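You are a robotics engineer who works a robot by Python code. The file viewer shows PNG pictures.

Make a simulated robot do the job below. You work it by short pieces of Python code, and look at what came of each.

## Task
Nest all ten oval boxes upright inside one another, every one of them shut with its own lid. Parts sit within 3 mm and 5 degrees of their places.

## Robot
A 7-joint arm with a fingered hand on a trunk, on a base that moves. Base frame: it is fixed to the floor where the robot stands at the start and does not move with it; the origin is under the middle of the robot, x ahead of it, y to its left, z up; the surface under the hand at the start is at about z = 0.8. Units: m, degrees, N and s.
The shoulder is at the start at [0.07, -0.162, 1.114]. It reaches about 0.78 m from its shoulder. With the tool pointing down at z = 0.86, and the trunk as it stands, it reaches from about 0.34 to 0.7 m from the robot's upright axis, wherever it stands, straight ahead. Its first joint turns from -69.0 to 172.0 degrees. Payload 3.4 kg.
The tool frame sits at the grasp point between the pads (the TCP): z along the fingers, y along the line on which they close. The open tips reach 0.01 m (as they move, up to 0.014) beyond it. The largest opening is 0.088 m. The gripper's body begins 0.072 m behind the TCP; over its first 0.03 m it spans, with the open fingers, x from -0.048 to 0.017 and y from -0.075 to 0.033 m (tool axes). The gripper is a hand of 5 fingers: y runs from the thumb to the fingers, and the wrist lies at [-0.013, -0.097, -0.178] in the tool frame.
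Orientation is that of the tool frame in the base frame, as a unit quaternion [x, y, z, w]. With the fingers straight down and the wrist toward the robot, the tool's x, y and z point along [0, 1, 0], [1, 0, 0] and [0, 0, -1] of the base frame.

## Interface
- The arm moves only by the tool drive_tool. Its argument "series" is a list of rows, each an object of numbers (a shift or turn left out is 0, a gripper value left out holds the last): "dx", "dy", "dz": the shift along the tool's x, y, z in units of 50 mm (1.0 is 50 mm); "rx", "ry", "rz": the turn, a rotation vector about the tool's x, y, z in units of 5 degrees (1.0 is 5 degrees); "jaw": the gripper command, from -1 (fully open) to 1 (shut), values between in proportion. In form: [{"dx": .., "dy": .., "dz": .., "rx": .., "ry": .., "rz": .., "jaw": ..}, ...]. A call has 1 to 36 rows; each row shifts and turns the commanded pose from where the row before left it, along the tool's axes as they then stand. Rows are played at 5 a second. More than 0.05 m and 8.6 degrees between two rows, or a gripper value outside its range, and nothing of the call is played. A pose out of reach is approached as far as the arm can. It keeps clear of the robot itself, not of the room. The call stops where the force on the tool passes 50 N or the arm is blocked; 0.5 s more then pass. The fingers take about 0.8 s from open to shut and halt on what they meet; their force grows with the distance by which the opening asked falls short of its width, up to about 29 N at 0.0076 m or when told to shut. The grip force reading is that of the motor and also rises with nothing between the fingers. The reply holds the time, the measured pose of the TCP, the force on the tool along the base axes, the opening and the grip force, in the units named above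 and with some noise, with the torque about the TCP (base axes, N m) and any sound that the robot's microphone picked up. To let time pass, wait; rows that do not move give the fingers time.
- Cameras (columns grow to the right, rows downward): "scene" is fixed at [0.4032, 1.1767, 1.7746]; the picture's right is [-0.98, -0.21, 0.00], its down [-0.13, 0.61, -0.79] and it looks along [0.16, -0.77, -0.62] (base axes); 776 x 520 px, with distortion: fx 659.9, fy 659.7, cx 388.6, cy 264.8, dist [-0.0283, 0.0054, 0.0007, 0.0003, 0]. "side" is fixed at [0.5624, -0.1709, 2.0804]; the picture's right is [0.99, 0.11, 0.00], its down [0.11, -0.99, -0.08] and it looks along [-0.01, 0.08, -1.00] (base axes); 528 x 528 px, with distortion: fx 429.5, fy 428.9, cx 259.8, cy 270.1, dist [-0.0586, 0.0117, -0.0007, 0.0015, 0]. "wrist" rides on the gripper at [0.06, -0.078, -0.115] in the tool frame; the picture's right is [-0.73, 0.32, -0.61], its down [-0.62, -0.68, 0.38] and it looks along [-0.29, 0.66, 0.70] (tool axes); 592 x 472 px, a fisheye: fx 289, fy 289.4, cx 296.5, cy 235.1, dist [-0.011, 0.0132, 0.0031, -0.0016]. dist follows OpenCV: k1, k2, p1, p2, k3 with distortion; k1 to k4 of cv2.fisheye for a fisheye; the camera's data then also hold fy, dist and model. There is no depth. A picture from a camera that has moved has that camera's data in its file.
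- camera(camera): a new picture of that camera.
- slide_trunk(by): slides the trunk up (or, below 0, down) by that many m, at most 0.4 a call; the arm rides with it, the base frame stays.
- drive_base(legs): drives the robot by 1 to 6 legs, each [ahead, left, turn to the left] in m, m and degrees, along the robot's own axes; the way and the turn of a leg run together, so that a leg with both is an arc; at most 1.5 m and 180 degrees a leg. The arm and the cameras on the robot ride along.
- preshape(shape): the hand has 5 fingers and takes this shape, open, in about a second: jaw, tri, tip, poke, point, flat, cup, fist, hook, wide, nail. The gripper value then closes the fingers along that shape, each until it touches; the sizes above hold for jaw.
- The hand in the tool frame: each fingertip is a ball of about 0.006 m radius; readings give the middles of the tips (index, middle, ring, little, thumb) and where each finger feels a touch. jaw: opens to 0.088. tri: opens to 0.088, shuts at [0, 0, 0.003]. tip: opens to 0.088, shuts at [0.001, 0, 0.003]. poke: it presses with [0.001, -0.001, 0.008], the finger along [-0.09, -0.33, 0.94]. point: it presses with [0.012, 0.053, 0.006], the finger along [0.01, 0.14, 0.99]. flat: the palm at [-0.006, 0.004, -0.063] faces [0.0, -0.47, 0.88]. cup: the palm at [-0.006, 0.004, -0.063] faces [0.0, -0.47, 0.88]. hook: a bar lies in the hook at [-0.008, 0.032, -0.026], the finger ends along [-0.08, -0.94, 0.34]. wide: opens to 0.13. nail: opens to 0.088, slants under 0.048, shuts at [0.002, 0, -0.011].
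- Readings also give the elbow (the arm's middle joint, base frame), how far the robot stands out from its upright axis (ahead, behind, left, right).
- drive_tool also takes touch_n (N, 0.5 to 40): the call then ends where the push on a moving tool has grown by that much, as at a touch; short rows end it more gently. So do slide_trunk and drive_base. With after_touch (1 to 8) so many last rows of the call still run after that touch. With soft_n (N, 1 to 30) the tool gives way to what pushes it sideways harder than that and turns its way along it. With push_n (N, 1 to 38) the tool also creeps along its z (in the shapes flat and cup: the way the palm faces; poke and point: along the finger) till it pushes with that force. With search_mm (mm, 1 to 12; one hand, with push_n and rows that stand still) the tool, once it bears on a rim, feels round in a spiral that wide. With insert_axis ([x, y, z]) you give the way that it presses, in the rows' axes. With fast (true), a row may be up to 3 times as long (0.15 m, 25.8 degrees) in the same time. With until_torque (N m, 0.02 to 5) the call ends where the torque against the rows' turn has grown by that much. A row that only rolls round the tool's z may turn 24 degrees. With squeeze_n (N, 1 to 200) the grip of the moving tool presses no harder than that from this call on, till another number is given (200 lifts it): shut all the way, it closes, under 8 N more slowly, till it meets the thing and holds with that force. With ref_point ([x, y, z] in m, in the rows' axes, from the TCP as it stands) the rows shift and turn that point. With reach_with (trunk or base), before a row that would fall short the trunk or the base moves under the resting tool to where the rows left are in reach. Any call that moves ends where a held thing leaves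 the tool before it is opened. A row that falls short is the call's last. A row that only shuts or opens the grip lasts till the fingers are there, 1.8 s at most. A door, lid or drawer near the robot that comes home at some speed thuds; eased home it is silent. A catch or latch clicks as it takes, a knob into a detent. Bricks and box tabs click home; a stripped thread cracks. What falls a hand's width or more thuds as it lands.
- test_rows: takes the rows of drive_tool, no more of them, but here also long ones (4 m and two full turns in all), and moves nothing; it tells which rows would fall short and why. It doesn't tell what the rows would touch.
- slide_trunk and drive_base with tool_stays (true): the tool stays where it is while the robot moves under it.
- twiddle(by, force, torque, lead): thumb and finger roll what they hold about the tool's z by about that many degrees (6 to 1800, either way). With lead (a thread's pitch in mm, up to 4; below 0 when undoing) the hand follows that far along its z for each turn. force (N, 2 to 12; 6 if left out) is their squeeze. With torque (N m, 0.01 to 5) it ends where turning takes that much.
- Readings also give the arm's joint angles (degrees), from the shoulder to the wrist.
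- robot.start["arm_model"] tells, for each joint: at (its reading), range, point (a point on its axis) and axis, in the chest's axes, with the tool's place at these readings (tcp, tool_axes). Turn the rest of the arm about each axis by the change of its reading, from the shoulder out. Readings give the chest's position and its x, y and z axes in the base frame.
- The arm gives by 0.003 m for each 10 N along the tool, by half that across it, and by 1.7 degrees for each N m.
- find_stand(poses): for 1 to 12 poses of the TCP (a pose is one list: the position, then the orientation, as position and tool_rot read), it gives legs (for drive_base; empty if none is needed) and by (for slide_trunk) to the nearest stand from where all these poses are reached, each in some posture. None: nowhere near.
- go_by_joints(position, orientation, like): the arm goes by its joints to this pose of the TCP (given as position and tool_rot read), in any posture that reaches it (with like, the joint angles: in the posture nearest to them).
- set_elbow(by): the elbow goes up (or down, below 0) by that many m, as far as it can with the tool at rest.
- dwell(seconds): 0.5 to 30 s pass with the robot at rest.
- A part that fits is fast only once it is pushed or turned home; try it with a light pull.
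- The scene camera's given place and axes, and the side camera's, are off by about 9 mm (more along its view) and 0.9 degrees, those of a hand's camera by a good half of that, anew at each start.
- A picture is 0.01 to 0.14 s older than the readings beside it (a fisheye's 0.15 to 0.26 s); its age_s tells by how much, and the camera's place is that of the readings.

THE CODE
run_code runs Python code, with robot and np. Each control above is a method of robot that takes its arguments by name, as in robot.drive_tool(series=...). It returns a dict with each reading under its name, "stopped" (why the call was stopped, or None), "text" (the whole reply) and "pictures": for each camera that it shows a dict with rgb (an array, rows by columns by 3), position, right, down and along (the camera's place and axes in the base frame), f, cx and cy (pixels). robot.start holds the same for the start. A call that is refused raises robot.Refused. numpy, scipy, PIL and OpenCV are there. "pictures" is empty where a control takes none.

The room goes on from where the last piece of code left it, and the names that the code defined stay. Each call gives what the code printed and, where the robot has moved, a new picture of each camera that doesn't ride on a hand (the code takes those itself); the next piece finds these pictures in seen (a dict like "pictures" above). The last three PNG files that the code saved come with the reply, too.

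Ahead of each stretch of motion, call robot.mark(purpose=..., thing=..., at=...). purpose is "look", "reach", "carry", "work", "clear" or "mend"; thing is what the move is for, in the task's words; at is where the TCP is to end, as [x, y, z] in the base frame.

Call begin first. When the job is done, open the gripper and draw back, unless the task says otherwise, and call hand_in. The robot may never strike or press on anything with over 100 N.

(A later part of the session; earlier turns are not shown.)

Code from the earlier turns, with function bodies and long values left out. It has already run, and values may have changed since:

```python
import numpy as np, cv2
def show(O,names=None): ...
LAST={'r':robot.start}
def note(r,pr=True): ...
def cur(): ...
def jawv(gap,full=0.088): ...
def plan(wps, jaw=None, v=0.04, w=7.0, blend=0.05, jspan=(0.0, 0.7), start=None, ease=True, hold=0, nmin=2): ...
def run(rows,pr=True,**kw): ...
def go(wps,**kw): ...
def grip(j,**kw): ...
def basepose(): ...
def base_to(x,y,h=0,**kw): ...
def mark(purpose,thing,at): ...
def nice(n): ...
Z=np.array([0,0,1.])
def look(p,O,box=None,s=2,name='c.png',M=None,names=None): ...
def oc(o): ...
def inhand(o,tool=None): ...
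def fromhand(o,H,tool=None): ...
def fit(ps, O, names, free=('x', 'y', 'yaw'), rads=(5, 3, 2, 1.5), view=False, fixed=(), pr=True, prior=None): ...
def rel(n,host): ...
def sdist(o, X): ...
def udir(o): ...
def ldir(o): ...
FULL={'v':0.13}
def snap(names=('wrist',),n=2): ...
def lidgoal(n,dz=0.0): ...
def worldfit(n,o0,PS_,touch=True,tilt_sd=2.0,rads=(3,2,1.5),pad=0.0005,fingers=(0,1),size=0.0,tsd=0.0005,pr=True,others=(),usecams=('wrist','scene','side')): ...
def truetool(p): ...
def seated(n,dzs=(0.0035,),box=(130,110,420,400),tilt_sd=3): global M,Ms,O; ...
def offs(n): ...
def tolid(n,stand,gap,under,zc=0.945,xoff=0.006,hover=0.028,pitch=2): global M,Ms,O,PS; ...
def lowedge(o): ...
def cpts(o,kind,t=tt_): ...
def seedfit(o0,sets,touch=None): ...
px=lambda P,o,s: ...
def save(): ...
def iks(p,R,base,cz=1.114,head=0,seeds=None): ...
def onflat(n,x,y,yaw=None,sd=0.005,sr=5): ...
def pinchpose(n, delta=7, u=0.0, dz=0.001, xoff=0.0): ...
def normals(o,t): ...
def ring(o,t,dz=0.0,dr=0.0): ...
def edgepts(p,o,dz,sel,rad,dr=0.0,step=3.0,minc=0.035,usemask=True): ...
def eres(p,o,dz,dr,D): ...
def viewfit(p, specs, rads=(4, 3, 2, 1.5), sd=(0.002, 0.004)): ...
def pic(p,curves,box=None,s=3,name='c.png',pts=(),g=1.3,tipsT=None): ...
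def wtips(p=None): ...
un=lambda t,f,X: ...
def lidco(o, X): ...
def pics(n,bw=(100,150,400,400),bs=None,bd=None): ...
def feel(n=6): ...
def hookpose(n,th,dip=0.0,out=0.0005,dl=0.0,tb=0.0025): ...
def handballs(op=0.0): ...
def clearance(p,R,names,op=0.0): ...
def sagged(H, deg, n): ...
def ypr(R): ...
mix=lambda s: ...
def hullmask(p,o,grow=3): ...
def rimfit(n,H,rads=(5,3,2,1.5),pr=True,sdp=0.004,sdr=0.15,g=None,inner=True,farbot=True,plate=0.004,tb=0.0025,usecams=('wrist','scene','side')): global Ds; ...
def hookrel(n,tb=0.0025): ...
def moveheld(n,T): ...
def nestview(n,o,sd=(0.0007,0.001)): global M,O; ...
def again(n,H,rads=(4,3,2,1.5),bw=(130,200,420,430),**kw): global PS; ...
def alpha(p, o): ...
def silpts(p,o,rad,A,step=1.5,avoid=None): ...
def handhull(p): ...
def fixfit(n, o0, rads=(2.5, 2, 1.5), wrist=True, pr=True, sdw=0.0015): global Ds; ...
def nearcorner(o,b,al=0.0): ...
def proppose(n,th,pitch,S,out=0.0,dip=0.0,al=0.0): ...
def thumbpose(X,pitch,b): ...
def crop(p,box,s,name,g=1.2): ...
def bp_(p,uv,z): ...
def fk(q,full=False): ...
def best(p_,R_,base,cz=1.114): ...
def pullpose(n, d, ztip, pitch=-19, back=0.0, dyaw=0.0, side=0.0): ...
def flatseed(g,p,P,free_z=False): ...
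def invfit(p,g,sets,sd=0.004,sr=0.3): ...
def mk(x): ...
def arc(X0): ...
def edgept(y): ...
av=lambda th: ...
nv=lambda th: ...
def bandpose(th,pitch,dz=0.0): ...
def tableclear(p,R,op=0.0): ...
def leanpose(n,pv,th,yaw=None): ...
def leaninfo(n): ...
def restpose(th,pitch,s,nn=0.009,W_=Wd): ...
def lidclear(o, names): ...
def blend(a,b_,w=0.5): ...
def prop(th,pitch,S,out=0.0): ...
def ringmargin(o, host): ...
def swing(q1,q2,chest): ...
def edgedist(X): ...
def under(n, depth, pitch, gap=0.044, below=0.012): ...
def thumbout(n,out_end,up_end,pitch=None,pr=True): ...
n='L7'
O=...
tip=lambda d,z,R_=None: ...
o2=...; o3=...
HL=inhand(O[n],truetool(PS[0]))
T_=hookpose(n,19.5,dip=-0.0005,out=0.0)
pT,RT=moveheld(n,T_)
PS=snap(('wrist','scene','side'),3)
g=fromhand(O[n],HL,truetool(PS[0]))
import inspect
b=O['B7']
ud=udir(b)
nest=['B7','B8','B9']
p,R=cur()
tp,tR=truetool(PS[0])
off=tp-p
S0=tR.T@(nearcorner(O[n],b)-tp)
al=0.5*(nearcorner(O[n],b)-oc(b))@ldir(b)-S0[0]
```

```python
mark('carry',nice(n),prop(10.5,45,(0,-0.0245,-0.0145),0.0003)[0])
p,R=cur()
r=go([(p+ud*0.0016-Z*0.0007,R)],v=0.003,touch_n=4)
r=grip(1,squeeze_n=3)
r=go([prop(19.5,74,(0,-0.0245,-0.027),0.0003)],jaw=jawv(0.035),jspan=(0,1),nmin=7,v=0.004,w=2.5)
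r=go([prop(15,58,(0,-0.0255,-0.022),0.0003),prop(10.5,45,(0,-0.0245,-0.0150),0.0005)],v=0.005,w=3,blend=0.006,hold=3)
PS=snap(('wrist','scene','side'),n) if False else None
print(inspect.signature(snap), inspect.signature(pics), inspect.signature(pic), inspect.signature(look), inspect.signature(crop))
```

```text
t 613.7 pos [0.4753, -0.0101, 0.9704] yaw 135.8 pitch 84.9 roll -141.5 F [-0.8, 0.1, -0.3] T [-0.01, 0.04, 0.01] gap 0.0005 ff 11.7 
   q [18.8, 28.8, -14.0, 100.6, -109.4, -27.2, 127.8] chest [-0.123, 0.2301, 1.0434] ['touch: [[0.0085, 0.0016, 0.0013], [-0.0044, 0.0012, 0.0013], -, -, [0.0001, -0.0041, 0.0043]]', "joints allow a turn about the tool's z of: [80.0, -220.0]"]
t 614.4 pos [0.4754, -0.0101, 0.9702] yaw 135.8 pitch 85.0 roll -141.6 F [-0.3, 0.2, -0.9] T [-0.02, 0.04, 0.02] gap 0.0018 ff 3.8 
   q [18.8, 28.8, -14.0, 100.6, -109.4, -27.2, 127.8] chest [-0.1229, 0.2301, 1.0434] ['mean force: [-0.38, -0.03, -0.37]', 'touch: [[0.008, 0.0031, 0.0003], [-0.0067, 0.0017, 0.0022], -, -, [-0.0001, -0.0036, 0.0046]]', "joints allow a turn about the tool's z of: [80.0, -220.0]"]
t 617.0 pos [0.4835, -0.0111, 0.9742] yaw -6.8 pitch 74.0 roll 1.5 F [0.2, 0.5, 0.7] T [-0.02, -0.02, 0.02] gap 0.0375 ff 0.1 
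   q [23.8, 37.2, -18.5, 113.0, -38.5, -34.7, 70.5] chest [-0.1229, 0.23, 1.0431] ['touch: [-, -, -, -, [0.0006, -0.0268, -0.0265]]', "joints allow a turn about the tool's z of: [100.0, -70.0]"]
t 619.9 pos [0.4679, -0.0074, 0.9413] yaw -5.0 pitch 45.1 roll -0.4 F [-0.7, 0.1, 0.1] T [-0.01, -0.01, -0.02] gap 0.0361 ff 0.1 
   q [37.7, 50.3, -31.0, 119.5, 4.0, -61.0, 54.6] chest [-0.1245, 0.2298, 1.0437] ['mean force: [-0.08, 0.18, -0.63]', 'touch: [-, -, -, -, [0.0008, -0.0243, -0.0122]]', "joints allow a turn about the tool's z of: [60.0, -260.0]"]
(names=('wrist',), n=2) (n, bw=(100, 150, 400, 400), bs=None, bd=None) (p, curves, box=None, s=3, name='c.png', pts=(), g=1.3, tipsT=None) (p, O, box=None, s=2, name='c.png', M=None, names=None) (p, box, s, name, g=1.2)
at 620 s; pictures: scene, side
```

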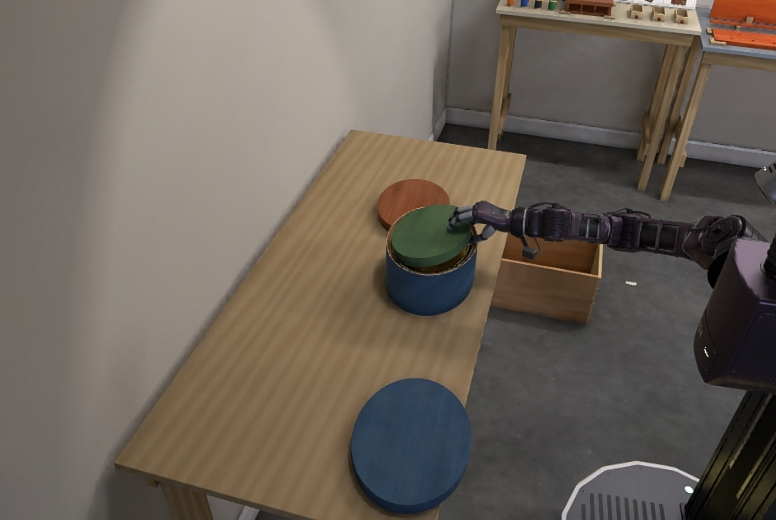

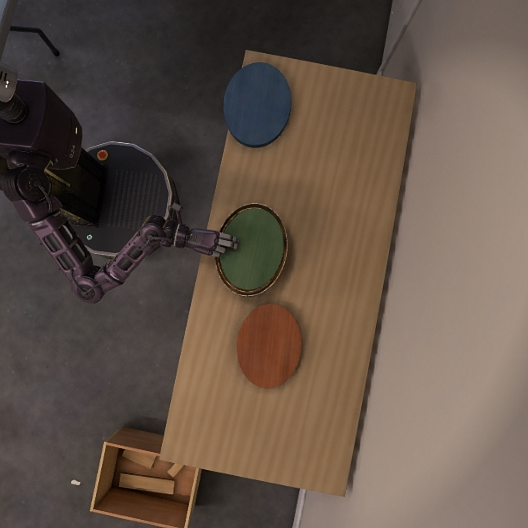

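```python
PS=snap(('wrist','scene','side'),3)
g=fixfit(n,hookpose(n,10.5),wrist=False)
print(nearcorner(O[n],b)-oc(b), sdist(b,nearcorner(O[n],b))[0])
look(PS[0],O,(60,90,470,460),2.5,'c.png',None,names=[n,'B7','B8'])
look(PS[1],O,(365,180,505,320),7,'b.png',None,names=[n])
look(PS[2],O,(195,190,305,310),7,'d.png',None,names=[n])
```

```text
sc/-0:46(0.16) sc/-22:47(0.10) si/-0:79(0.14) si/-22:25(0.12) wrist shift [0. 0. 0.]
L7: tilt far 11.6, side -2.2; yaw to box 1.3; far inner corner: out 0.6, up -3.5, along 2.2; centre along 0.0
[-0.08377935  0.00566035  0.03050183] [0.00252928]
at 620 s; pictures: c.png, b.png, d.png
```

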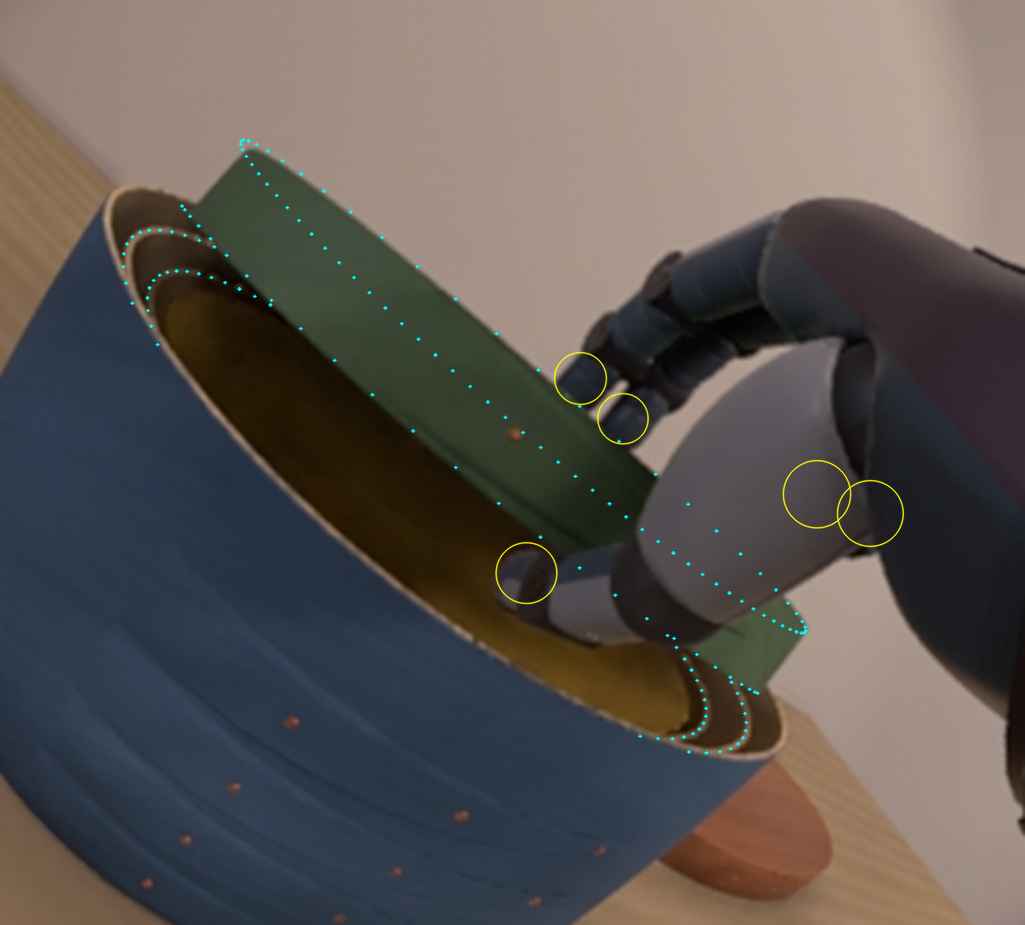

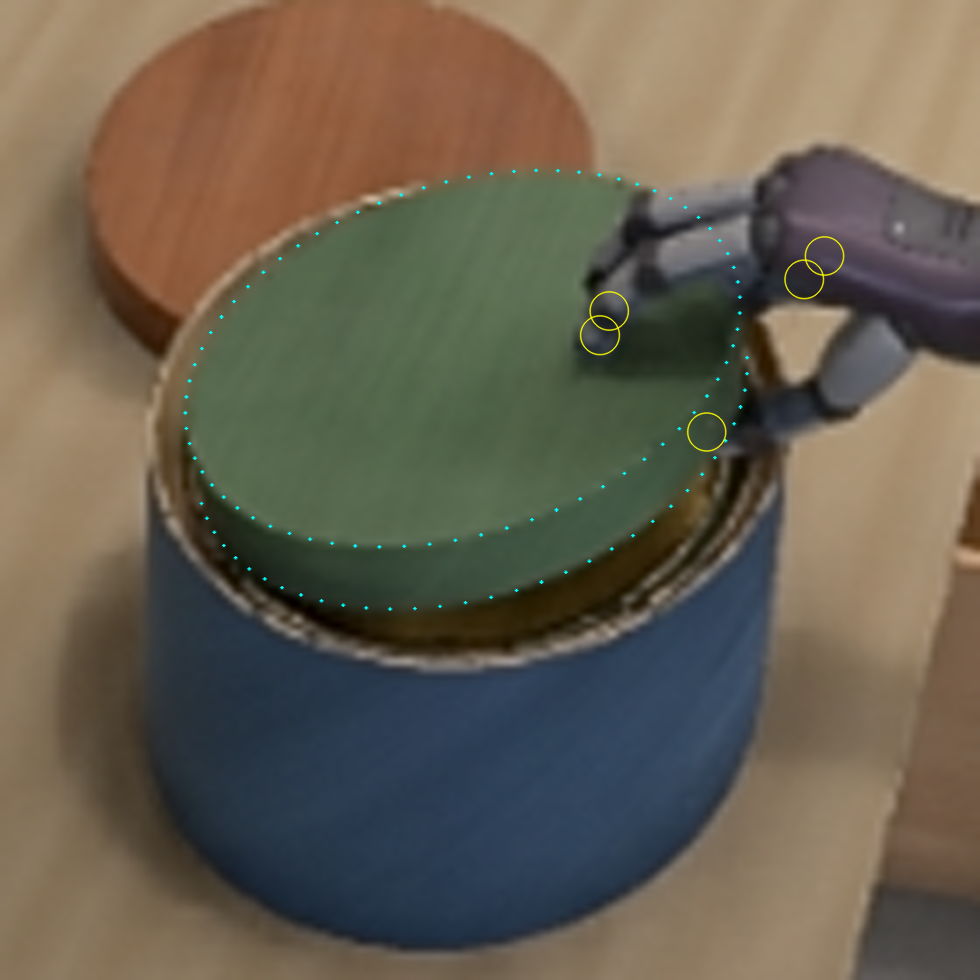

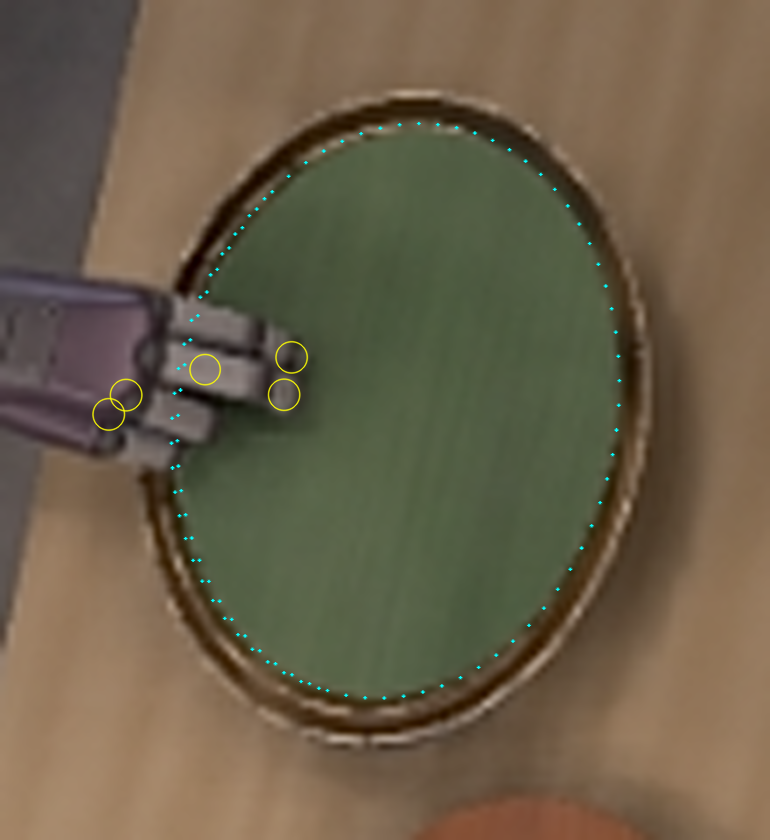

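```python
W=thumbout(n,0.014,0.027,41)
mark('clear',nice(n),W[-1][0])
r=go(W,v=0.003,blend=0.003,hold=3)
PS=snap(('wrist','scene','side'),3)
seated(n,box=(100,130,430,430))
```

```text
tip out -0.0076 up 0.0188 [(0.0066, 'B9'), (0.0057, 'B9'), (0.0066, 'B9')]
t 622.4 pos [0.4477, -0.0075, 0.9455] yaw -5.1 pitch 40.9 roll -0.3 F [-0.6, -0.9, -0.7] T [0.02, -0.03, -0.01] gap 0.0355 ff 0.2 
   q [39.5, 52.4, -30.5, 123.7, 10.8, -67.7, 53.2] chest [-0.1246, 0.2298, 1.0437] ['mean force: [0.22, -0.03, 0.18]', "joints allow a turn about the tool's z of: [10.0, -250.0]"]
B8 in B9: along long -0.0 mm, toward far side -1.6 mm, dz -6.3, yaw -0.6, tilt 0.0 0.0
wr/top:61(0.27) sc/top:75(0.24) si/top:85(0.37) touch  H [ 0.2 32.6 84.2] sd [0.1 0.2 0.1 1.4 1.8 6.2 0.  0.  0. ]
L7 x 0.5278 y -0.0128 z 0.9035 yaw 83.3  len 225.3 wid 172.0 h 22.2 tilt -0.4 -1.2
L7 in B7: along long 0.0 mm, toward far side 1.0 mm, dz 2.6, yaw -1.3, tilt -0.4 -1.2
L7 in B8: along long 0.4 mm, toward far side 2.3 mm, dz -3.7, yaw -2.0, tilt -0.4 -1.2
at 622 s; pictures: scene, side, c.png, b.png
```

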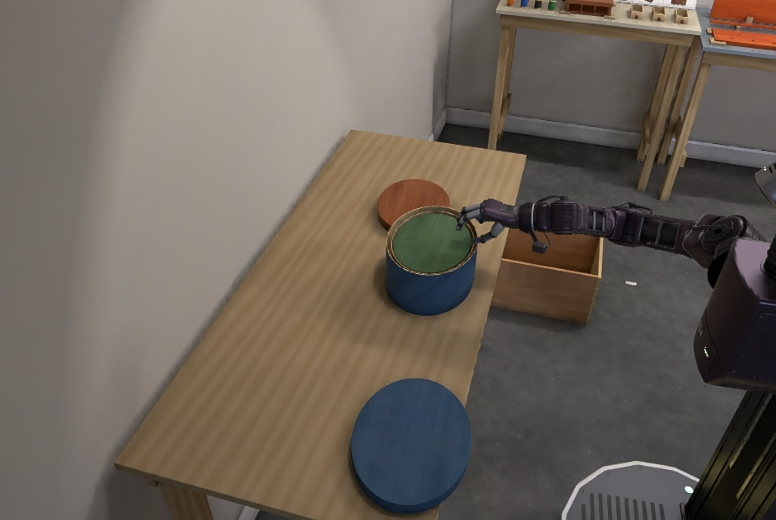

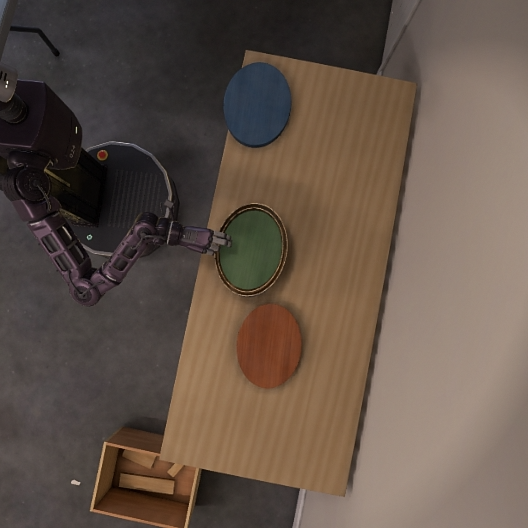

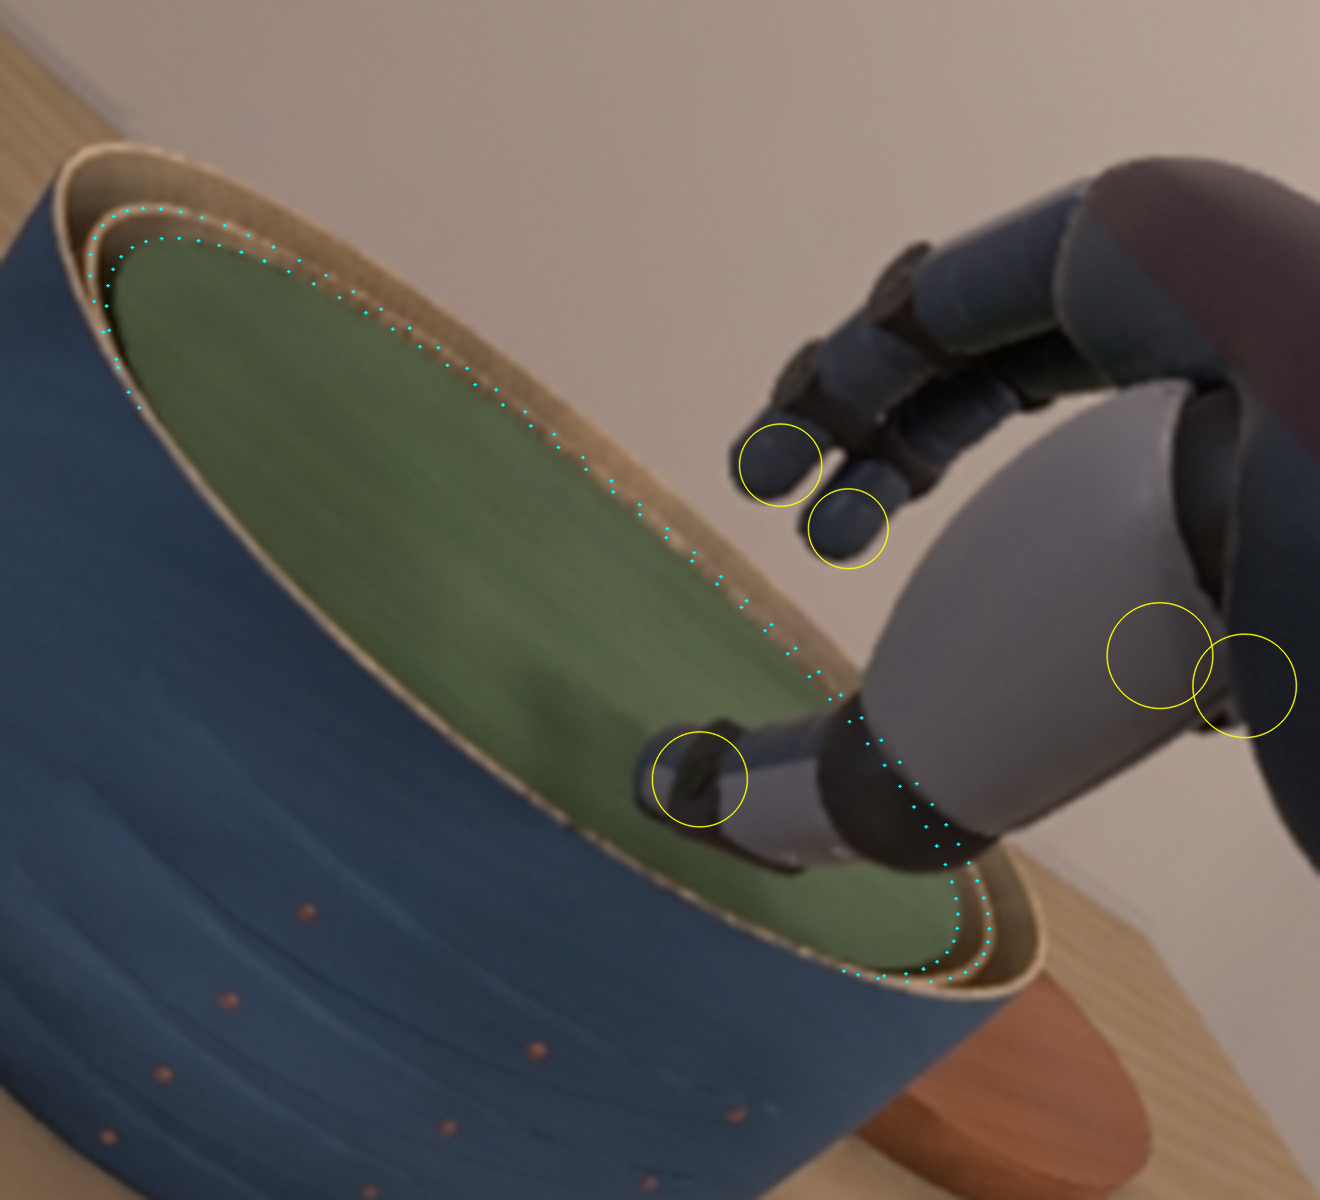

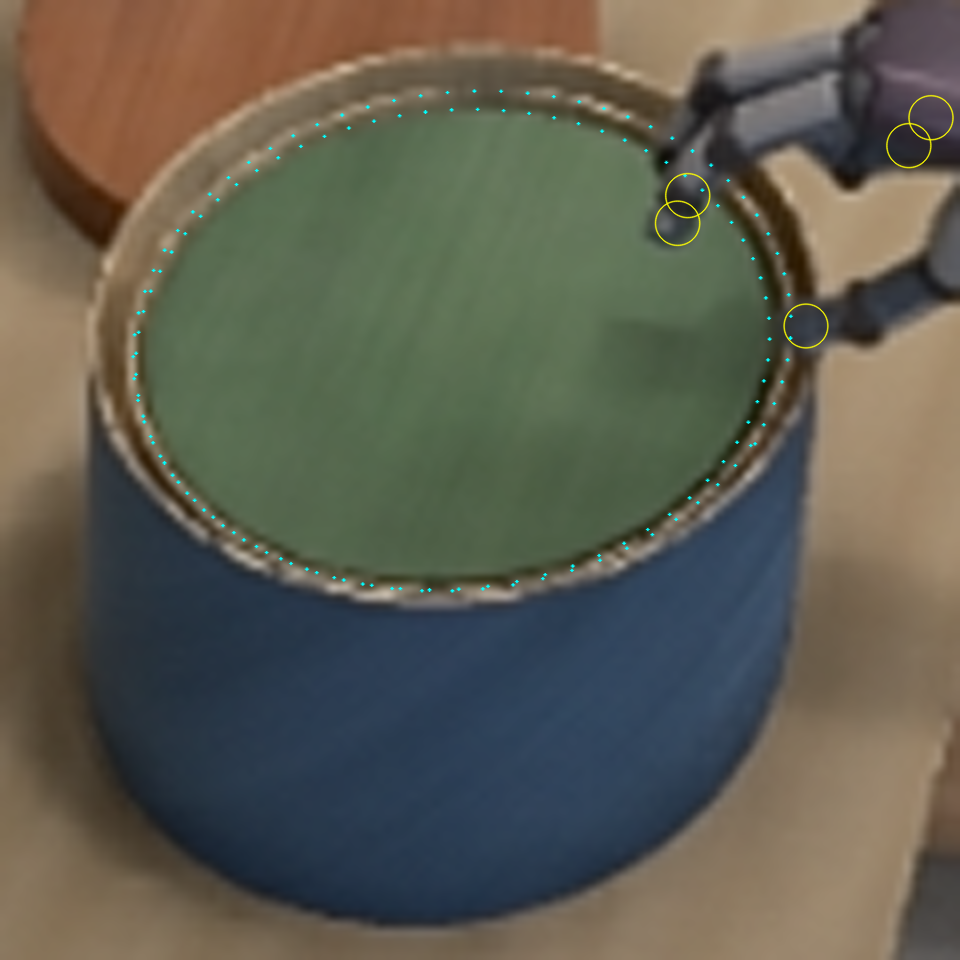

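```python
PS=snap(('wrist','scene','side'),8)
crop(PS[2],(205,195,297,305),10,'d.png',1.6)
crop(PS[1],(378,198,485,285),10,'b.png',1.5)
crop(PS[0],(105,155,255,305),7,'c.png',1.6)
for k in ['B7','B8','B9','L7','L8','L9']: print(k,{a:(np.round(v,4) if not isinstance(v,str) else v) for a,v in O[k].items()})
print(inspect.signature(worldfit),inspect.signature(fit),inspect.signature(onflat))
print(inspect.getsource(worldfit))
```

```text
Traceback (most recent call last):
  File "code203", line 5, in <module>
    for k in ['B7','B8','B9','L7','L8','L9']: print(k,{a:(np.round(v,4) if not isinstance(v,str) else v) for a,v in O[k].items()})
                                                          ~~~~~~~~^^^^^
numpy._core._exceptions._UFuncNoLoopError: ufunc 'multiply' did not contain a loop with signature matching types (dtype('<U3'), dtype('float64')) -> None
at 622 s; pictures: d.png, b.png, c.png
```

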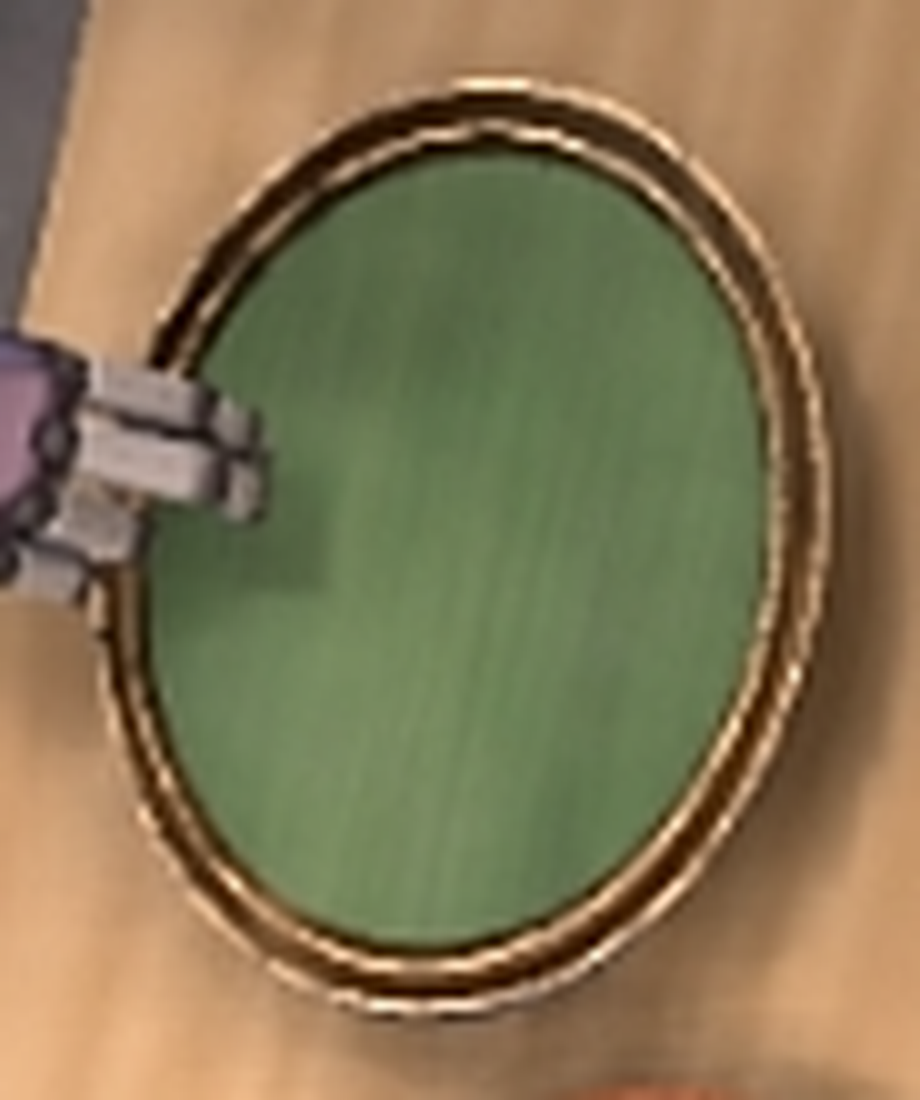

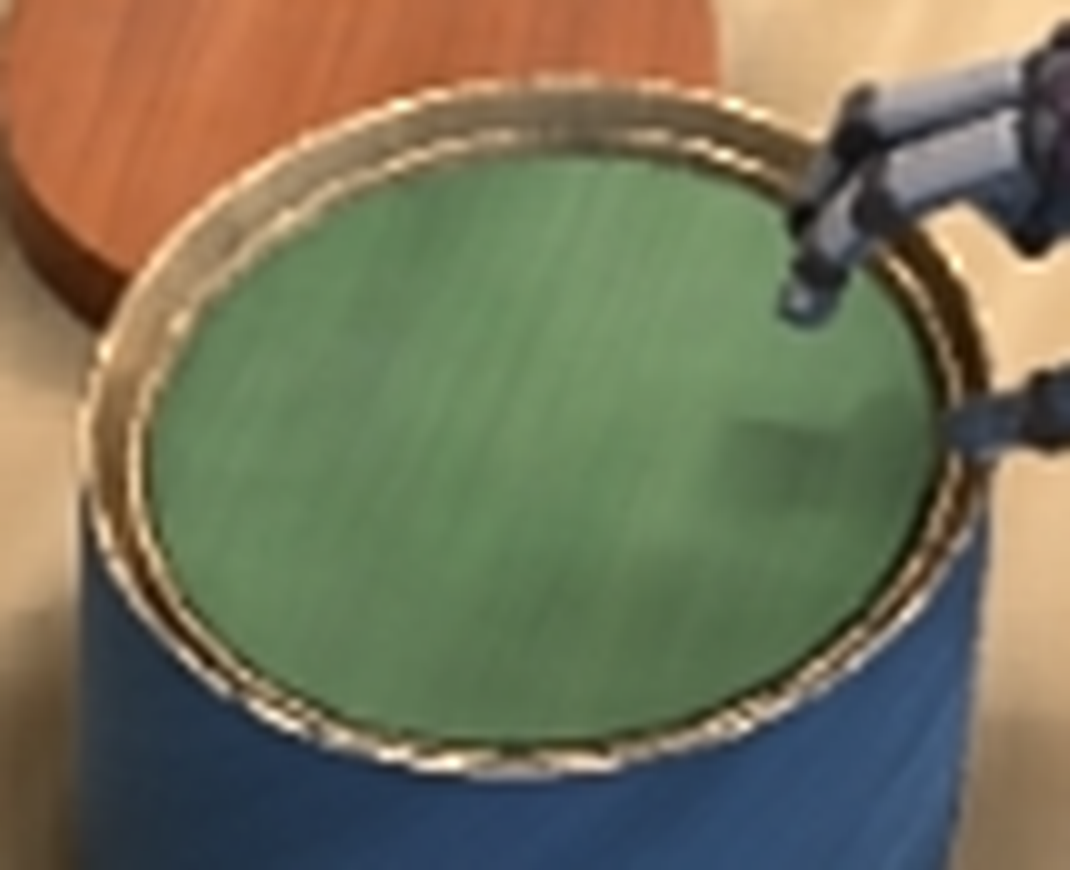

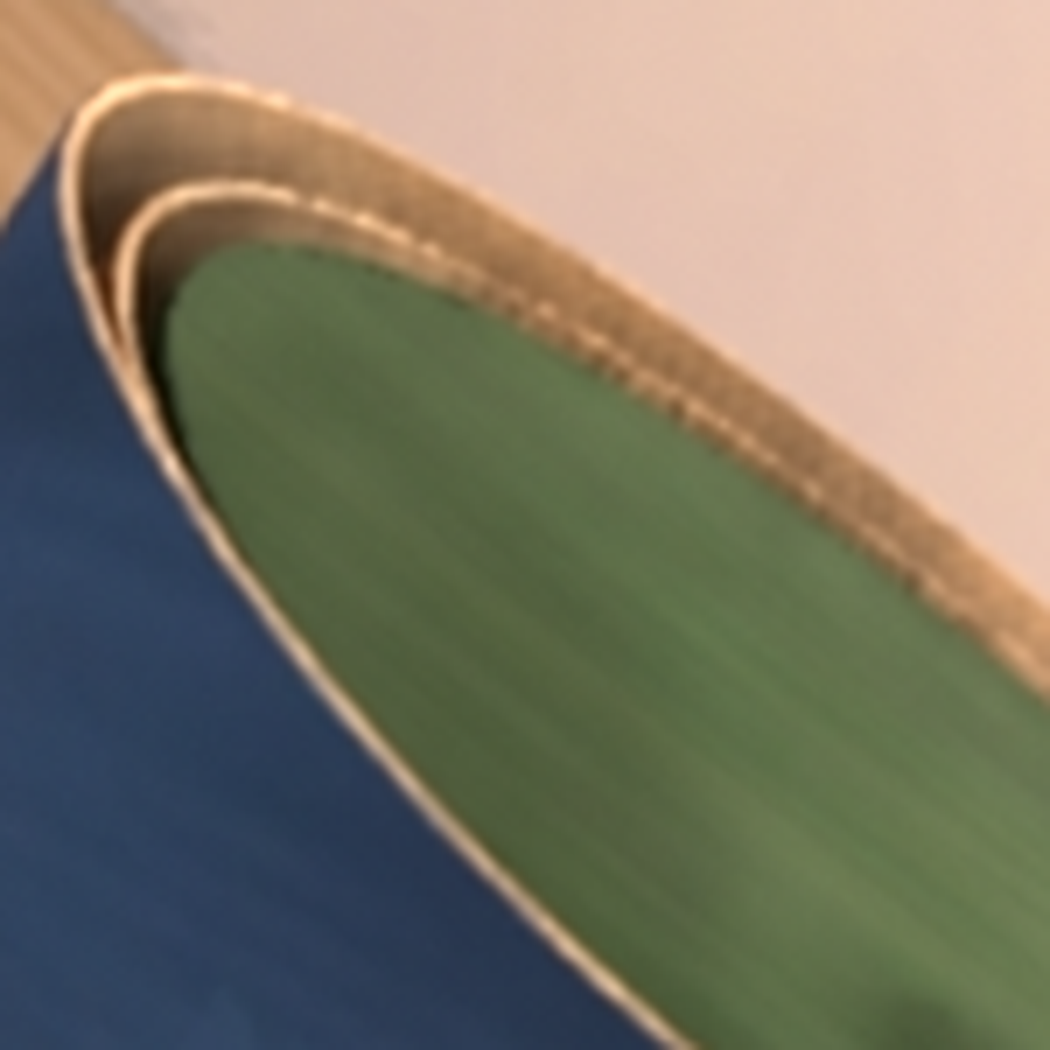

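```python
O['L7']=dict(lidgoal('L7')); save()
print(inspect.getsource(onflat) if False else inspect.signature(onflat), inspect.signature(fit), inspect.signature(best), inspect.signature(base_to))
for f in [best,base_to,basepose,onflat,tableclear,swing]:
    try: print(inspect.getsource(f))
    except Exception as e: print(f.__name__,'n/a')
n='L8'; o=O[n]; print(o)
print('edge',edgept(-0.29),edgedist(oc(o)))
d=np.array([-1,-0.07,0]); d/=np.linalg.norm(d)
pp,Rp,yaw=pullpose(n,d,0.813,back=0.007); print(pp,yaw)
print(basepose())
```

```text
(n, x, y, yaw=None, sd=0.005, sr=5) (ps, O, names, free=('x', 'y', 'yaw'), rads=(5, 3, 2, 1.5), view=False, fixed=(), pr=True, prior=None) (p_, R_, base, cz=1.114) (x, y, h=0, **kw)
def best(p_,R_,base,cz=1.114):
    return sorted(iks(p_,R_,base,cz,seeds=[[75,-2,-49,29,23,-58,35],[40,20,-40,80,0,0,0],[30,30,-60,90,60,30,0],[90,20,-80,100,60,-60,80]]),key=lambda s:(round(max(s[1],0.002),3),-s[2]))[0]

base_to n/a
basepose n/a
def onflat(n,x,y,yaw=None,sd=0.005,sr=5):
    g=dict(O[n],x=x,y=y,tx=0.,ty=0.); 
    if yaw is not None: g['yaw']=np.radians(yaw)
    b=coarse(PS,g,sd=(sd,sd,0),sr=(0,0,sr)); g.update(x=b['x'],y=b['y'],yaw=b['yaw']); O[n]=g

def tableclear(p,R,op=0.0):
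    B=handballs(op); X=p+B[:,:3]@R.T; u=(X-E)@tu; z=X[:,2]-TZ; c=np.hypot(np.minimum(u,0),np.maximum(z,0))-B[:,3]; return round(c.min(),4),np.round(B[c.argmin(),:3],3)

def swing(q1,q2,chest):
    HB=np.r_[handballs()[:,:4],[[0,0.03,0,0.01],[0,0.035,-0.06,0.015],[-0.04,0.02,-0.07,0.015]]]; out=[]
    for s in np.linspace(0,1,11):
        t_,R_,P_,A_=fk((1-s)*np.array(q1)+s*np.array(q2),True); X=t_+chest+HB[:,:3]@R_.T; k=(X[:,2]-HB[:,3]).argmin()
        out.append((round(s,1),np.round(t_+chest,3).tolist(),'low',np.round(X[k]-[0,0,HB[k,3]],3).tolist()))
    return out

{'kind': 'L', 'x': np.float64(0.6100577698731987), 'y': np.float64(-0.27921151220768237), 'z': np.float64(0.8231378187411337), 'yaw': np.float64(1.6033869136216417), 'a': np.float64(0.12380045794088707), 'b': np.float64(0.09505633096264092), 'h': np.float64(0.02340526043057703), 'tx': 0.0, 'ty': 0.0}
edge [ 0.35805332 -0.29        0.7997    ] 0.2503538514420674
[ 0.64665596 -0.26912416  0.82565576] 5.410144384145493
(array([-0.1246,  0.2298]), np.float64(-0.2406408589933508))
at 622 s; pictures: none, as the robot has not moved
```

```python
for base in [(0.0,-0.04),(-0.02,-0.04),(-0.04,-0.04),(-0.06,-0.04)]:
  for cz in (1.043,1.08,1.11):
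    s1=best(pp,Rp,base,cz); s2=best(pp+Z*0.13,Rp,base,cz); s3=best(pp+d*0.06,Rp,base,cz)
    print(base,cz,[(np.round(s[0]).astype(int).tolist(),round(s[1],4),round(s[2],1)) for s in (s1,s2,s3)])
print(LAST['r'].keys())
```

```text
(0.0, -0.04) 1.043 [([91, 28, -100, 43, 95, -67, 10], 0.0, 14), ([107, 23, -111, 33, 109, -78, 3], 0.0, 3), ([96, 43, -104, 73, 89, -65, 26], 0.0, 16)]
(0.0, -0.04) 1.08 [([86, 27, -96, 41, 91, -65, 9], 0.0, 16), ([103, 26, -108, 39, 105, -74, 6], 0.0, 7), ([89, 42, -101, 72, 85, -63, 26], 0.0, 18)]
(0.0, -0.04) 1.11 [([82, 26, -93, 38, 88, -63, 7], 0.0, 18), ([100, 27, -106, 42, 102, -71, 8], 0.0, 10), ([84, 42, -98, 70, 82, -61, 26], 0.0, 20)]
(-0.02, -0.04) 1.043 [([89, 17, -92, 20, 93, -70, -3], 0.0, 11), ([102, 11, -101, 6, 103, -81, -11], 0.0104, 0), ([95, 39, -103, 65, 91, -65, 21], 0.0, 16)]
(-0.02, -0.04) 1.08 [([82, 13, -58, 11, 61, -70, -9], 0.0008, 9), ([98, 14, -96, 13, 98, -79, -7], 0.0027, 2), ([88, 38, -100, 63, 87, -63, 21], 0.0, 18)]
(-0.02, -0.04) 1.11 [([81, 12, -84, 7, 88, -64, -11], 0.0045, 5), ([95, 14, -94, 12, 96, -76, -8], 0.0001, 5), ([84, 38, -97, 61, 84, -61, 21], 0.0, 20)]
(-0.04, -0.04) 1.043 [([81, 16, -50, 24, 52, -77, -4], 0.019, 4), ([101, 10, -93, 4, 96, -81, -11], 0.0256, 0), ([93, 34, -102, 55, 93, -66, 16], 0.0, 15)]
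(-0.04, -0.04) 1.08 [([78, 14, -42, 19, 45, -73, -7], 0.0212, 8), ([95, 11, -60, 8, 62, -79, -10], 0.02, 2), ([87, 34, -98, 53, 89, -64, 16], 0.0, 17)]
(-0.04, -0.04) 1.11 [([76, 13, -41, 16, 44, -70, -8], 0.0242, 11), ([93, 11, -56, 7, 58, -77, -11], 0.0181, 4), ([83, 33, -95, 51, 86, -62, 15], 0.0, 19)]
(-0.06, -0.04) 1.043 [([81, 15, -47, 22, 48, -77, -5], 0.0381, 4), ([98, 12, -60, 10, 62, -79, -8], 0.0424, 2), ([91, 28, -100, 42, 95, -67, 9], 0.0, 14)]
(-0.06, -0.04) 1.08 [([78, 17, -55, 24, 56, -72, -2], 0.0392, 9), ([95, 10, -58, 6, 60, -78, -10], 0.0373, 3), ([86, 28, -96, 40, 91, -65, 8], 0.0, 16)]
(-0.06, -0.04) 1.11 [([79, 10, -42, 8, 45, -66, -11], 0.0415, 6), ([87, 17, -53, 24, 54, -81, -3], 0.0366, 0), ([82, 26, -92, 37, 88, -63, 6], 0.0, 18)]
dict_keys(['stopped', 'text', 'time_s', 'position', 'tool_rot', 'wrist_force', 'mean force', 'torque', 'finger_gap', 'finger_force', 'shape', 'fingertips', 'joint angles', 'elbow', "joints allow a turn about the tool's z of", 'trunk travel left (down, up)', 'robot x, y, heading', 'stands out', 'chest position', 'chest axes', 'pictures'])
at 622 s; pictures: none, as the robot has not moved
```

```python
mark('reach',nice(n),pp)
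r=robot.slide_trunk(by=0.067); note(r)
r=base_to(0.01,-0.04)
r=robot.preshape(shape='wide'); note(r); FULL['v']=0.13
hov=(pp+Z*0.035-d*0.006,Rp)
rows=plan([hov],jaw=-1,v=0.03,w=7,hold=3)
print(len(rows)); print(robot.test_rows(series=rows)['text'])
```

```text
t 623.8 pos [0.4475, -0.0075, 1.0114] yaw -5.1 pitch 40.8 roll -0.4 F [-0.2, -0.4, 0.3] T [-0.04, -0.01, -0.02] gap 0.0355 ff 0.0 
   q [39.3, 52.5, -30.4, 123.7, 10.8, -67.6, 53.2] chest [-0.123, 0.2285, 1.1093] 
t 625.7 pos [0.5835, -0.2774, 1.0117] yaw -5.1 pitch 40.8 roll -0.4 F [0.2, 0.2, 0.2] T [0.0, -0.01, 0.02] gap 0.0355 ff 0.0 
   q [39.7, 52.3, -30.6, 124.0, 10.8, -68.1, 53.1] chest [0.0119, -0.0429, 1.1112] 
t 626.6 pos [0.5818, -0.2765, 1.0113] yaw -5.1 pitch 40.9 roll -0.3 F [0.3, -0.4, -0.1] T [-0.01, -0.01, 0.03] gap 0.129 ff 0.1 
   q [39.4, 52.5, -30.4, 123.8, 10.9, -67.7, 53.2] chest [0.0101, -0.0396, 1.111] 
13
every row is in reach
fingertips at the last pose, as now bent (base frame): [[0.722, -0.257, 0.85], [0.723, -0.271, 0.849], [0.72, -0.287, 0.85], [0.717, -0.301, 0.866], [0.592, -0.275, 0.896]]
at 627 s; pictures: scene, side
```

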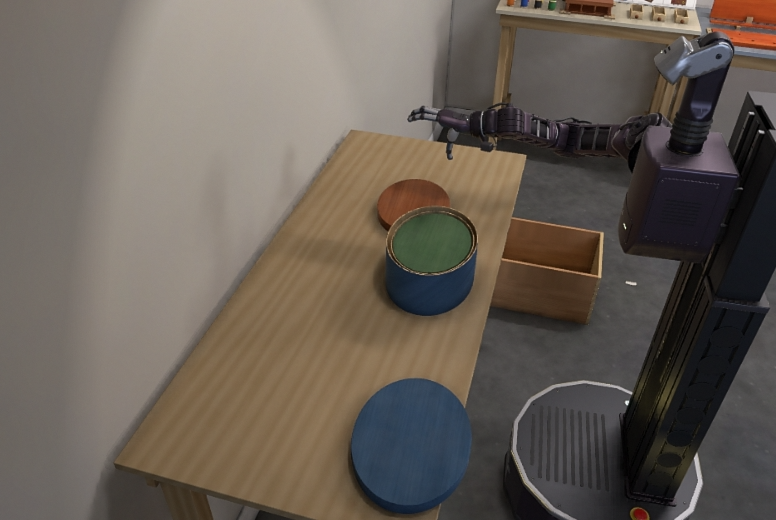

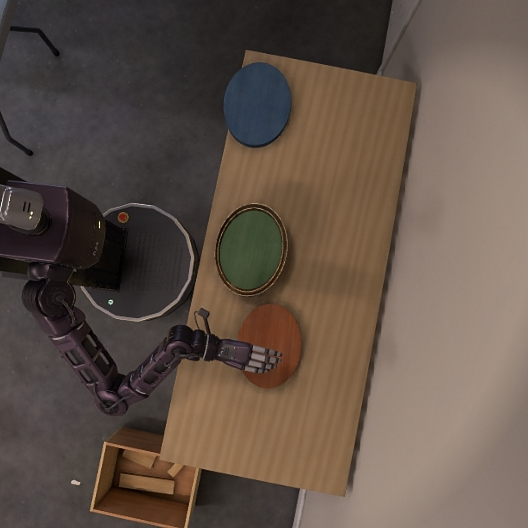

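```python
PF=snap(('scene','side'),8)
crop(PF[1],(205,195,297,305),10,'d.png',1.6)
# radial profiles in the top view: lid edge, rim of B8, rim of B9
def prof(p,z,c,ang,r0,r1):
    rr=np.linspace(r0,r1,81); out=[]
    for a_ in ang:
        X=np.c_[c[0]+rr*np.cos(a_),c[1]+rr*np.sin(a_),np.full(len(rr),z)]
        out.append(X)
    return rr,out
try:
    o7,_,Ms=worldfit('L7',dict(lidgoal('L7')),PF,touch=False,tilt_sd=0.3,others=['B8','B9'],rads=(3,2,1.5,1.5)); O['L7']=o7; rel('L7','B7'); rel('L7','B8'); rel('L7','B9')
except Exception as e: print('fit',repr(e))
O['L7']=dict(lidgoal('L7'))
r=run(rows)
PS=snap(('wrist','scene','side'),3)
onflat(n,O[n]['x'],O[n]['y'])
O,M=fit(PS,O,[n],view=True); show(n) if False else print(O[n])
look(PS[0],O,None,2,'c.png',M,names=[n,'B9'])
```

```text
sc/top:78(0.17) si/top:89(0.10) touch  H [-1106.9  -473.3   696.1] sd [0.2 0.2 0.3 3.3 5.2 6.6 0.  0.  0. ]
L7 x 0.5264 y -0.0096 z 0.9067 yaw 86.4  len 225.3 wid 172.0 h 22.2 tilt -0.3 -0.9
L7 in B7: along long 3.1 mm, toward far side -0.7 mm, dz 5.8, yaw 1.7, tilt -0.3 -0.9
L7 in B8: along long 3.5 mm, toward far side 0.7 mm, dz -0.5, yaw 1.0, tilt -0.3 -0.9
L7 in B9: along long 3.5 mm, toward far side -0.9 mm, dz -6.9, yaw 0.4, tilt -0.3 -0.9
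t 629.3 pos [0.6542, -0.2687, 0.8631] yaw 5.8 pitch -19.0 roll 0.1 F [0.4, -0.4, -0.5] T [0.02, 0.0, -0.02] gap 0.1298 ff 0.0 
   q [77.7, 27.5, -68.2, 44.4, 68.3, -75.2, 8.6] chest [0.0117, -0.0394, 1.1095] ['mean force: [-0.11, -0.04, -0.46]', "joints allow a turn about the tool's z of: [60.0, -20.0]"]
wr/L8/top:109(0.11) sc/L8/top:34(0.14) sc/L8/bot:5(0.03) si/L8/top:54(0.13)
L8 x 0.6102 y -0.2793 z 0.8231 yaw 91.1  len 247.6 wid 190.1 h 23.4 tilt 0.0 0.0
view [array([ 0.5, -0. , -0.4,  1.3, -1. ,  0.4])]
{'kind': 'L', 'x': np.float64(0.61024850112801), 'y': np.float64(-0.2793455555410574), 'z': np.float64(0.8231378187411337), 'yaw': np.float64(1.589163489871429), 'a': np.float64(0.12380045794088707), 'b': np.float64(0.09505633096264092), 'h': np.float64(0.02340526043057703), 'tx': 0.0, 'ty': 0.0}
at 629 s; pictures: scene, side, d.png, c.png
```

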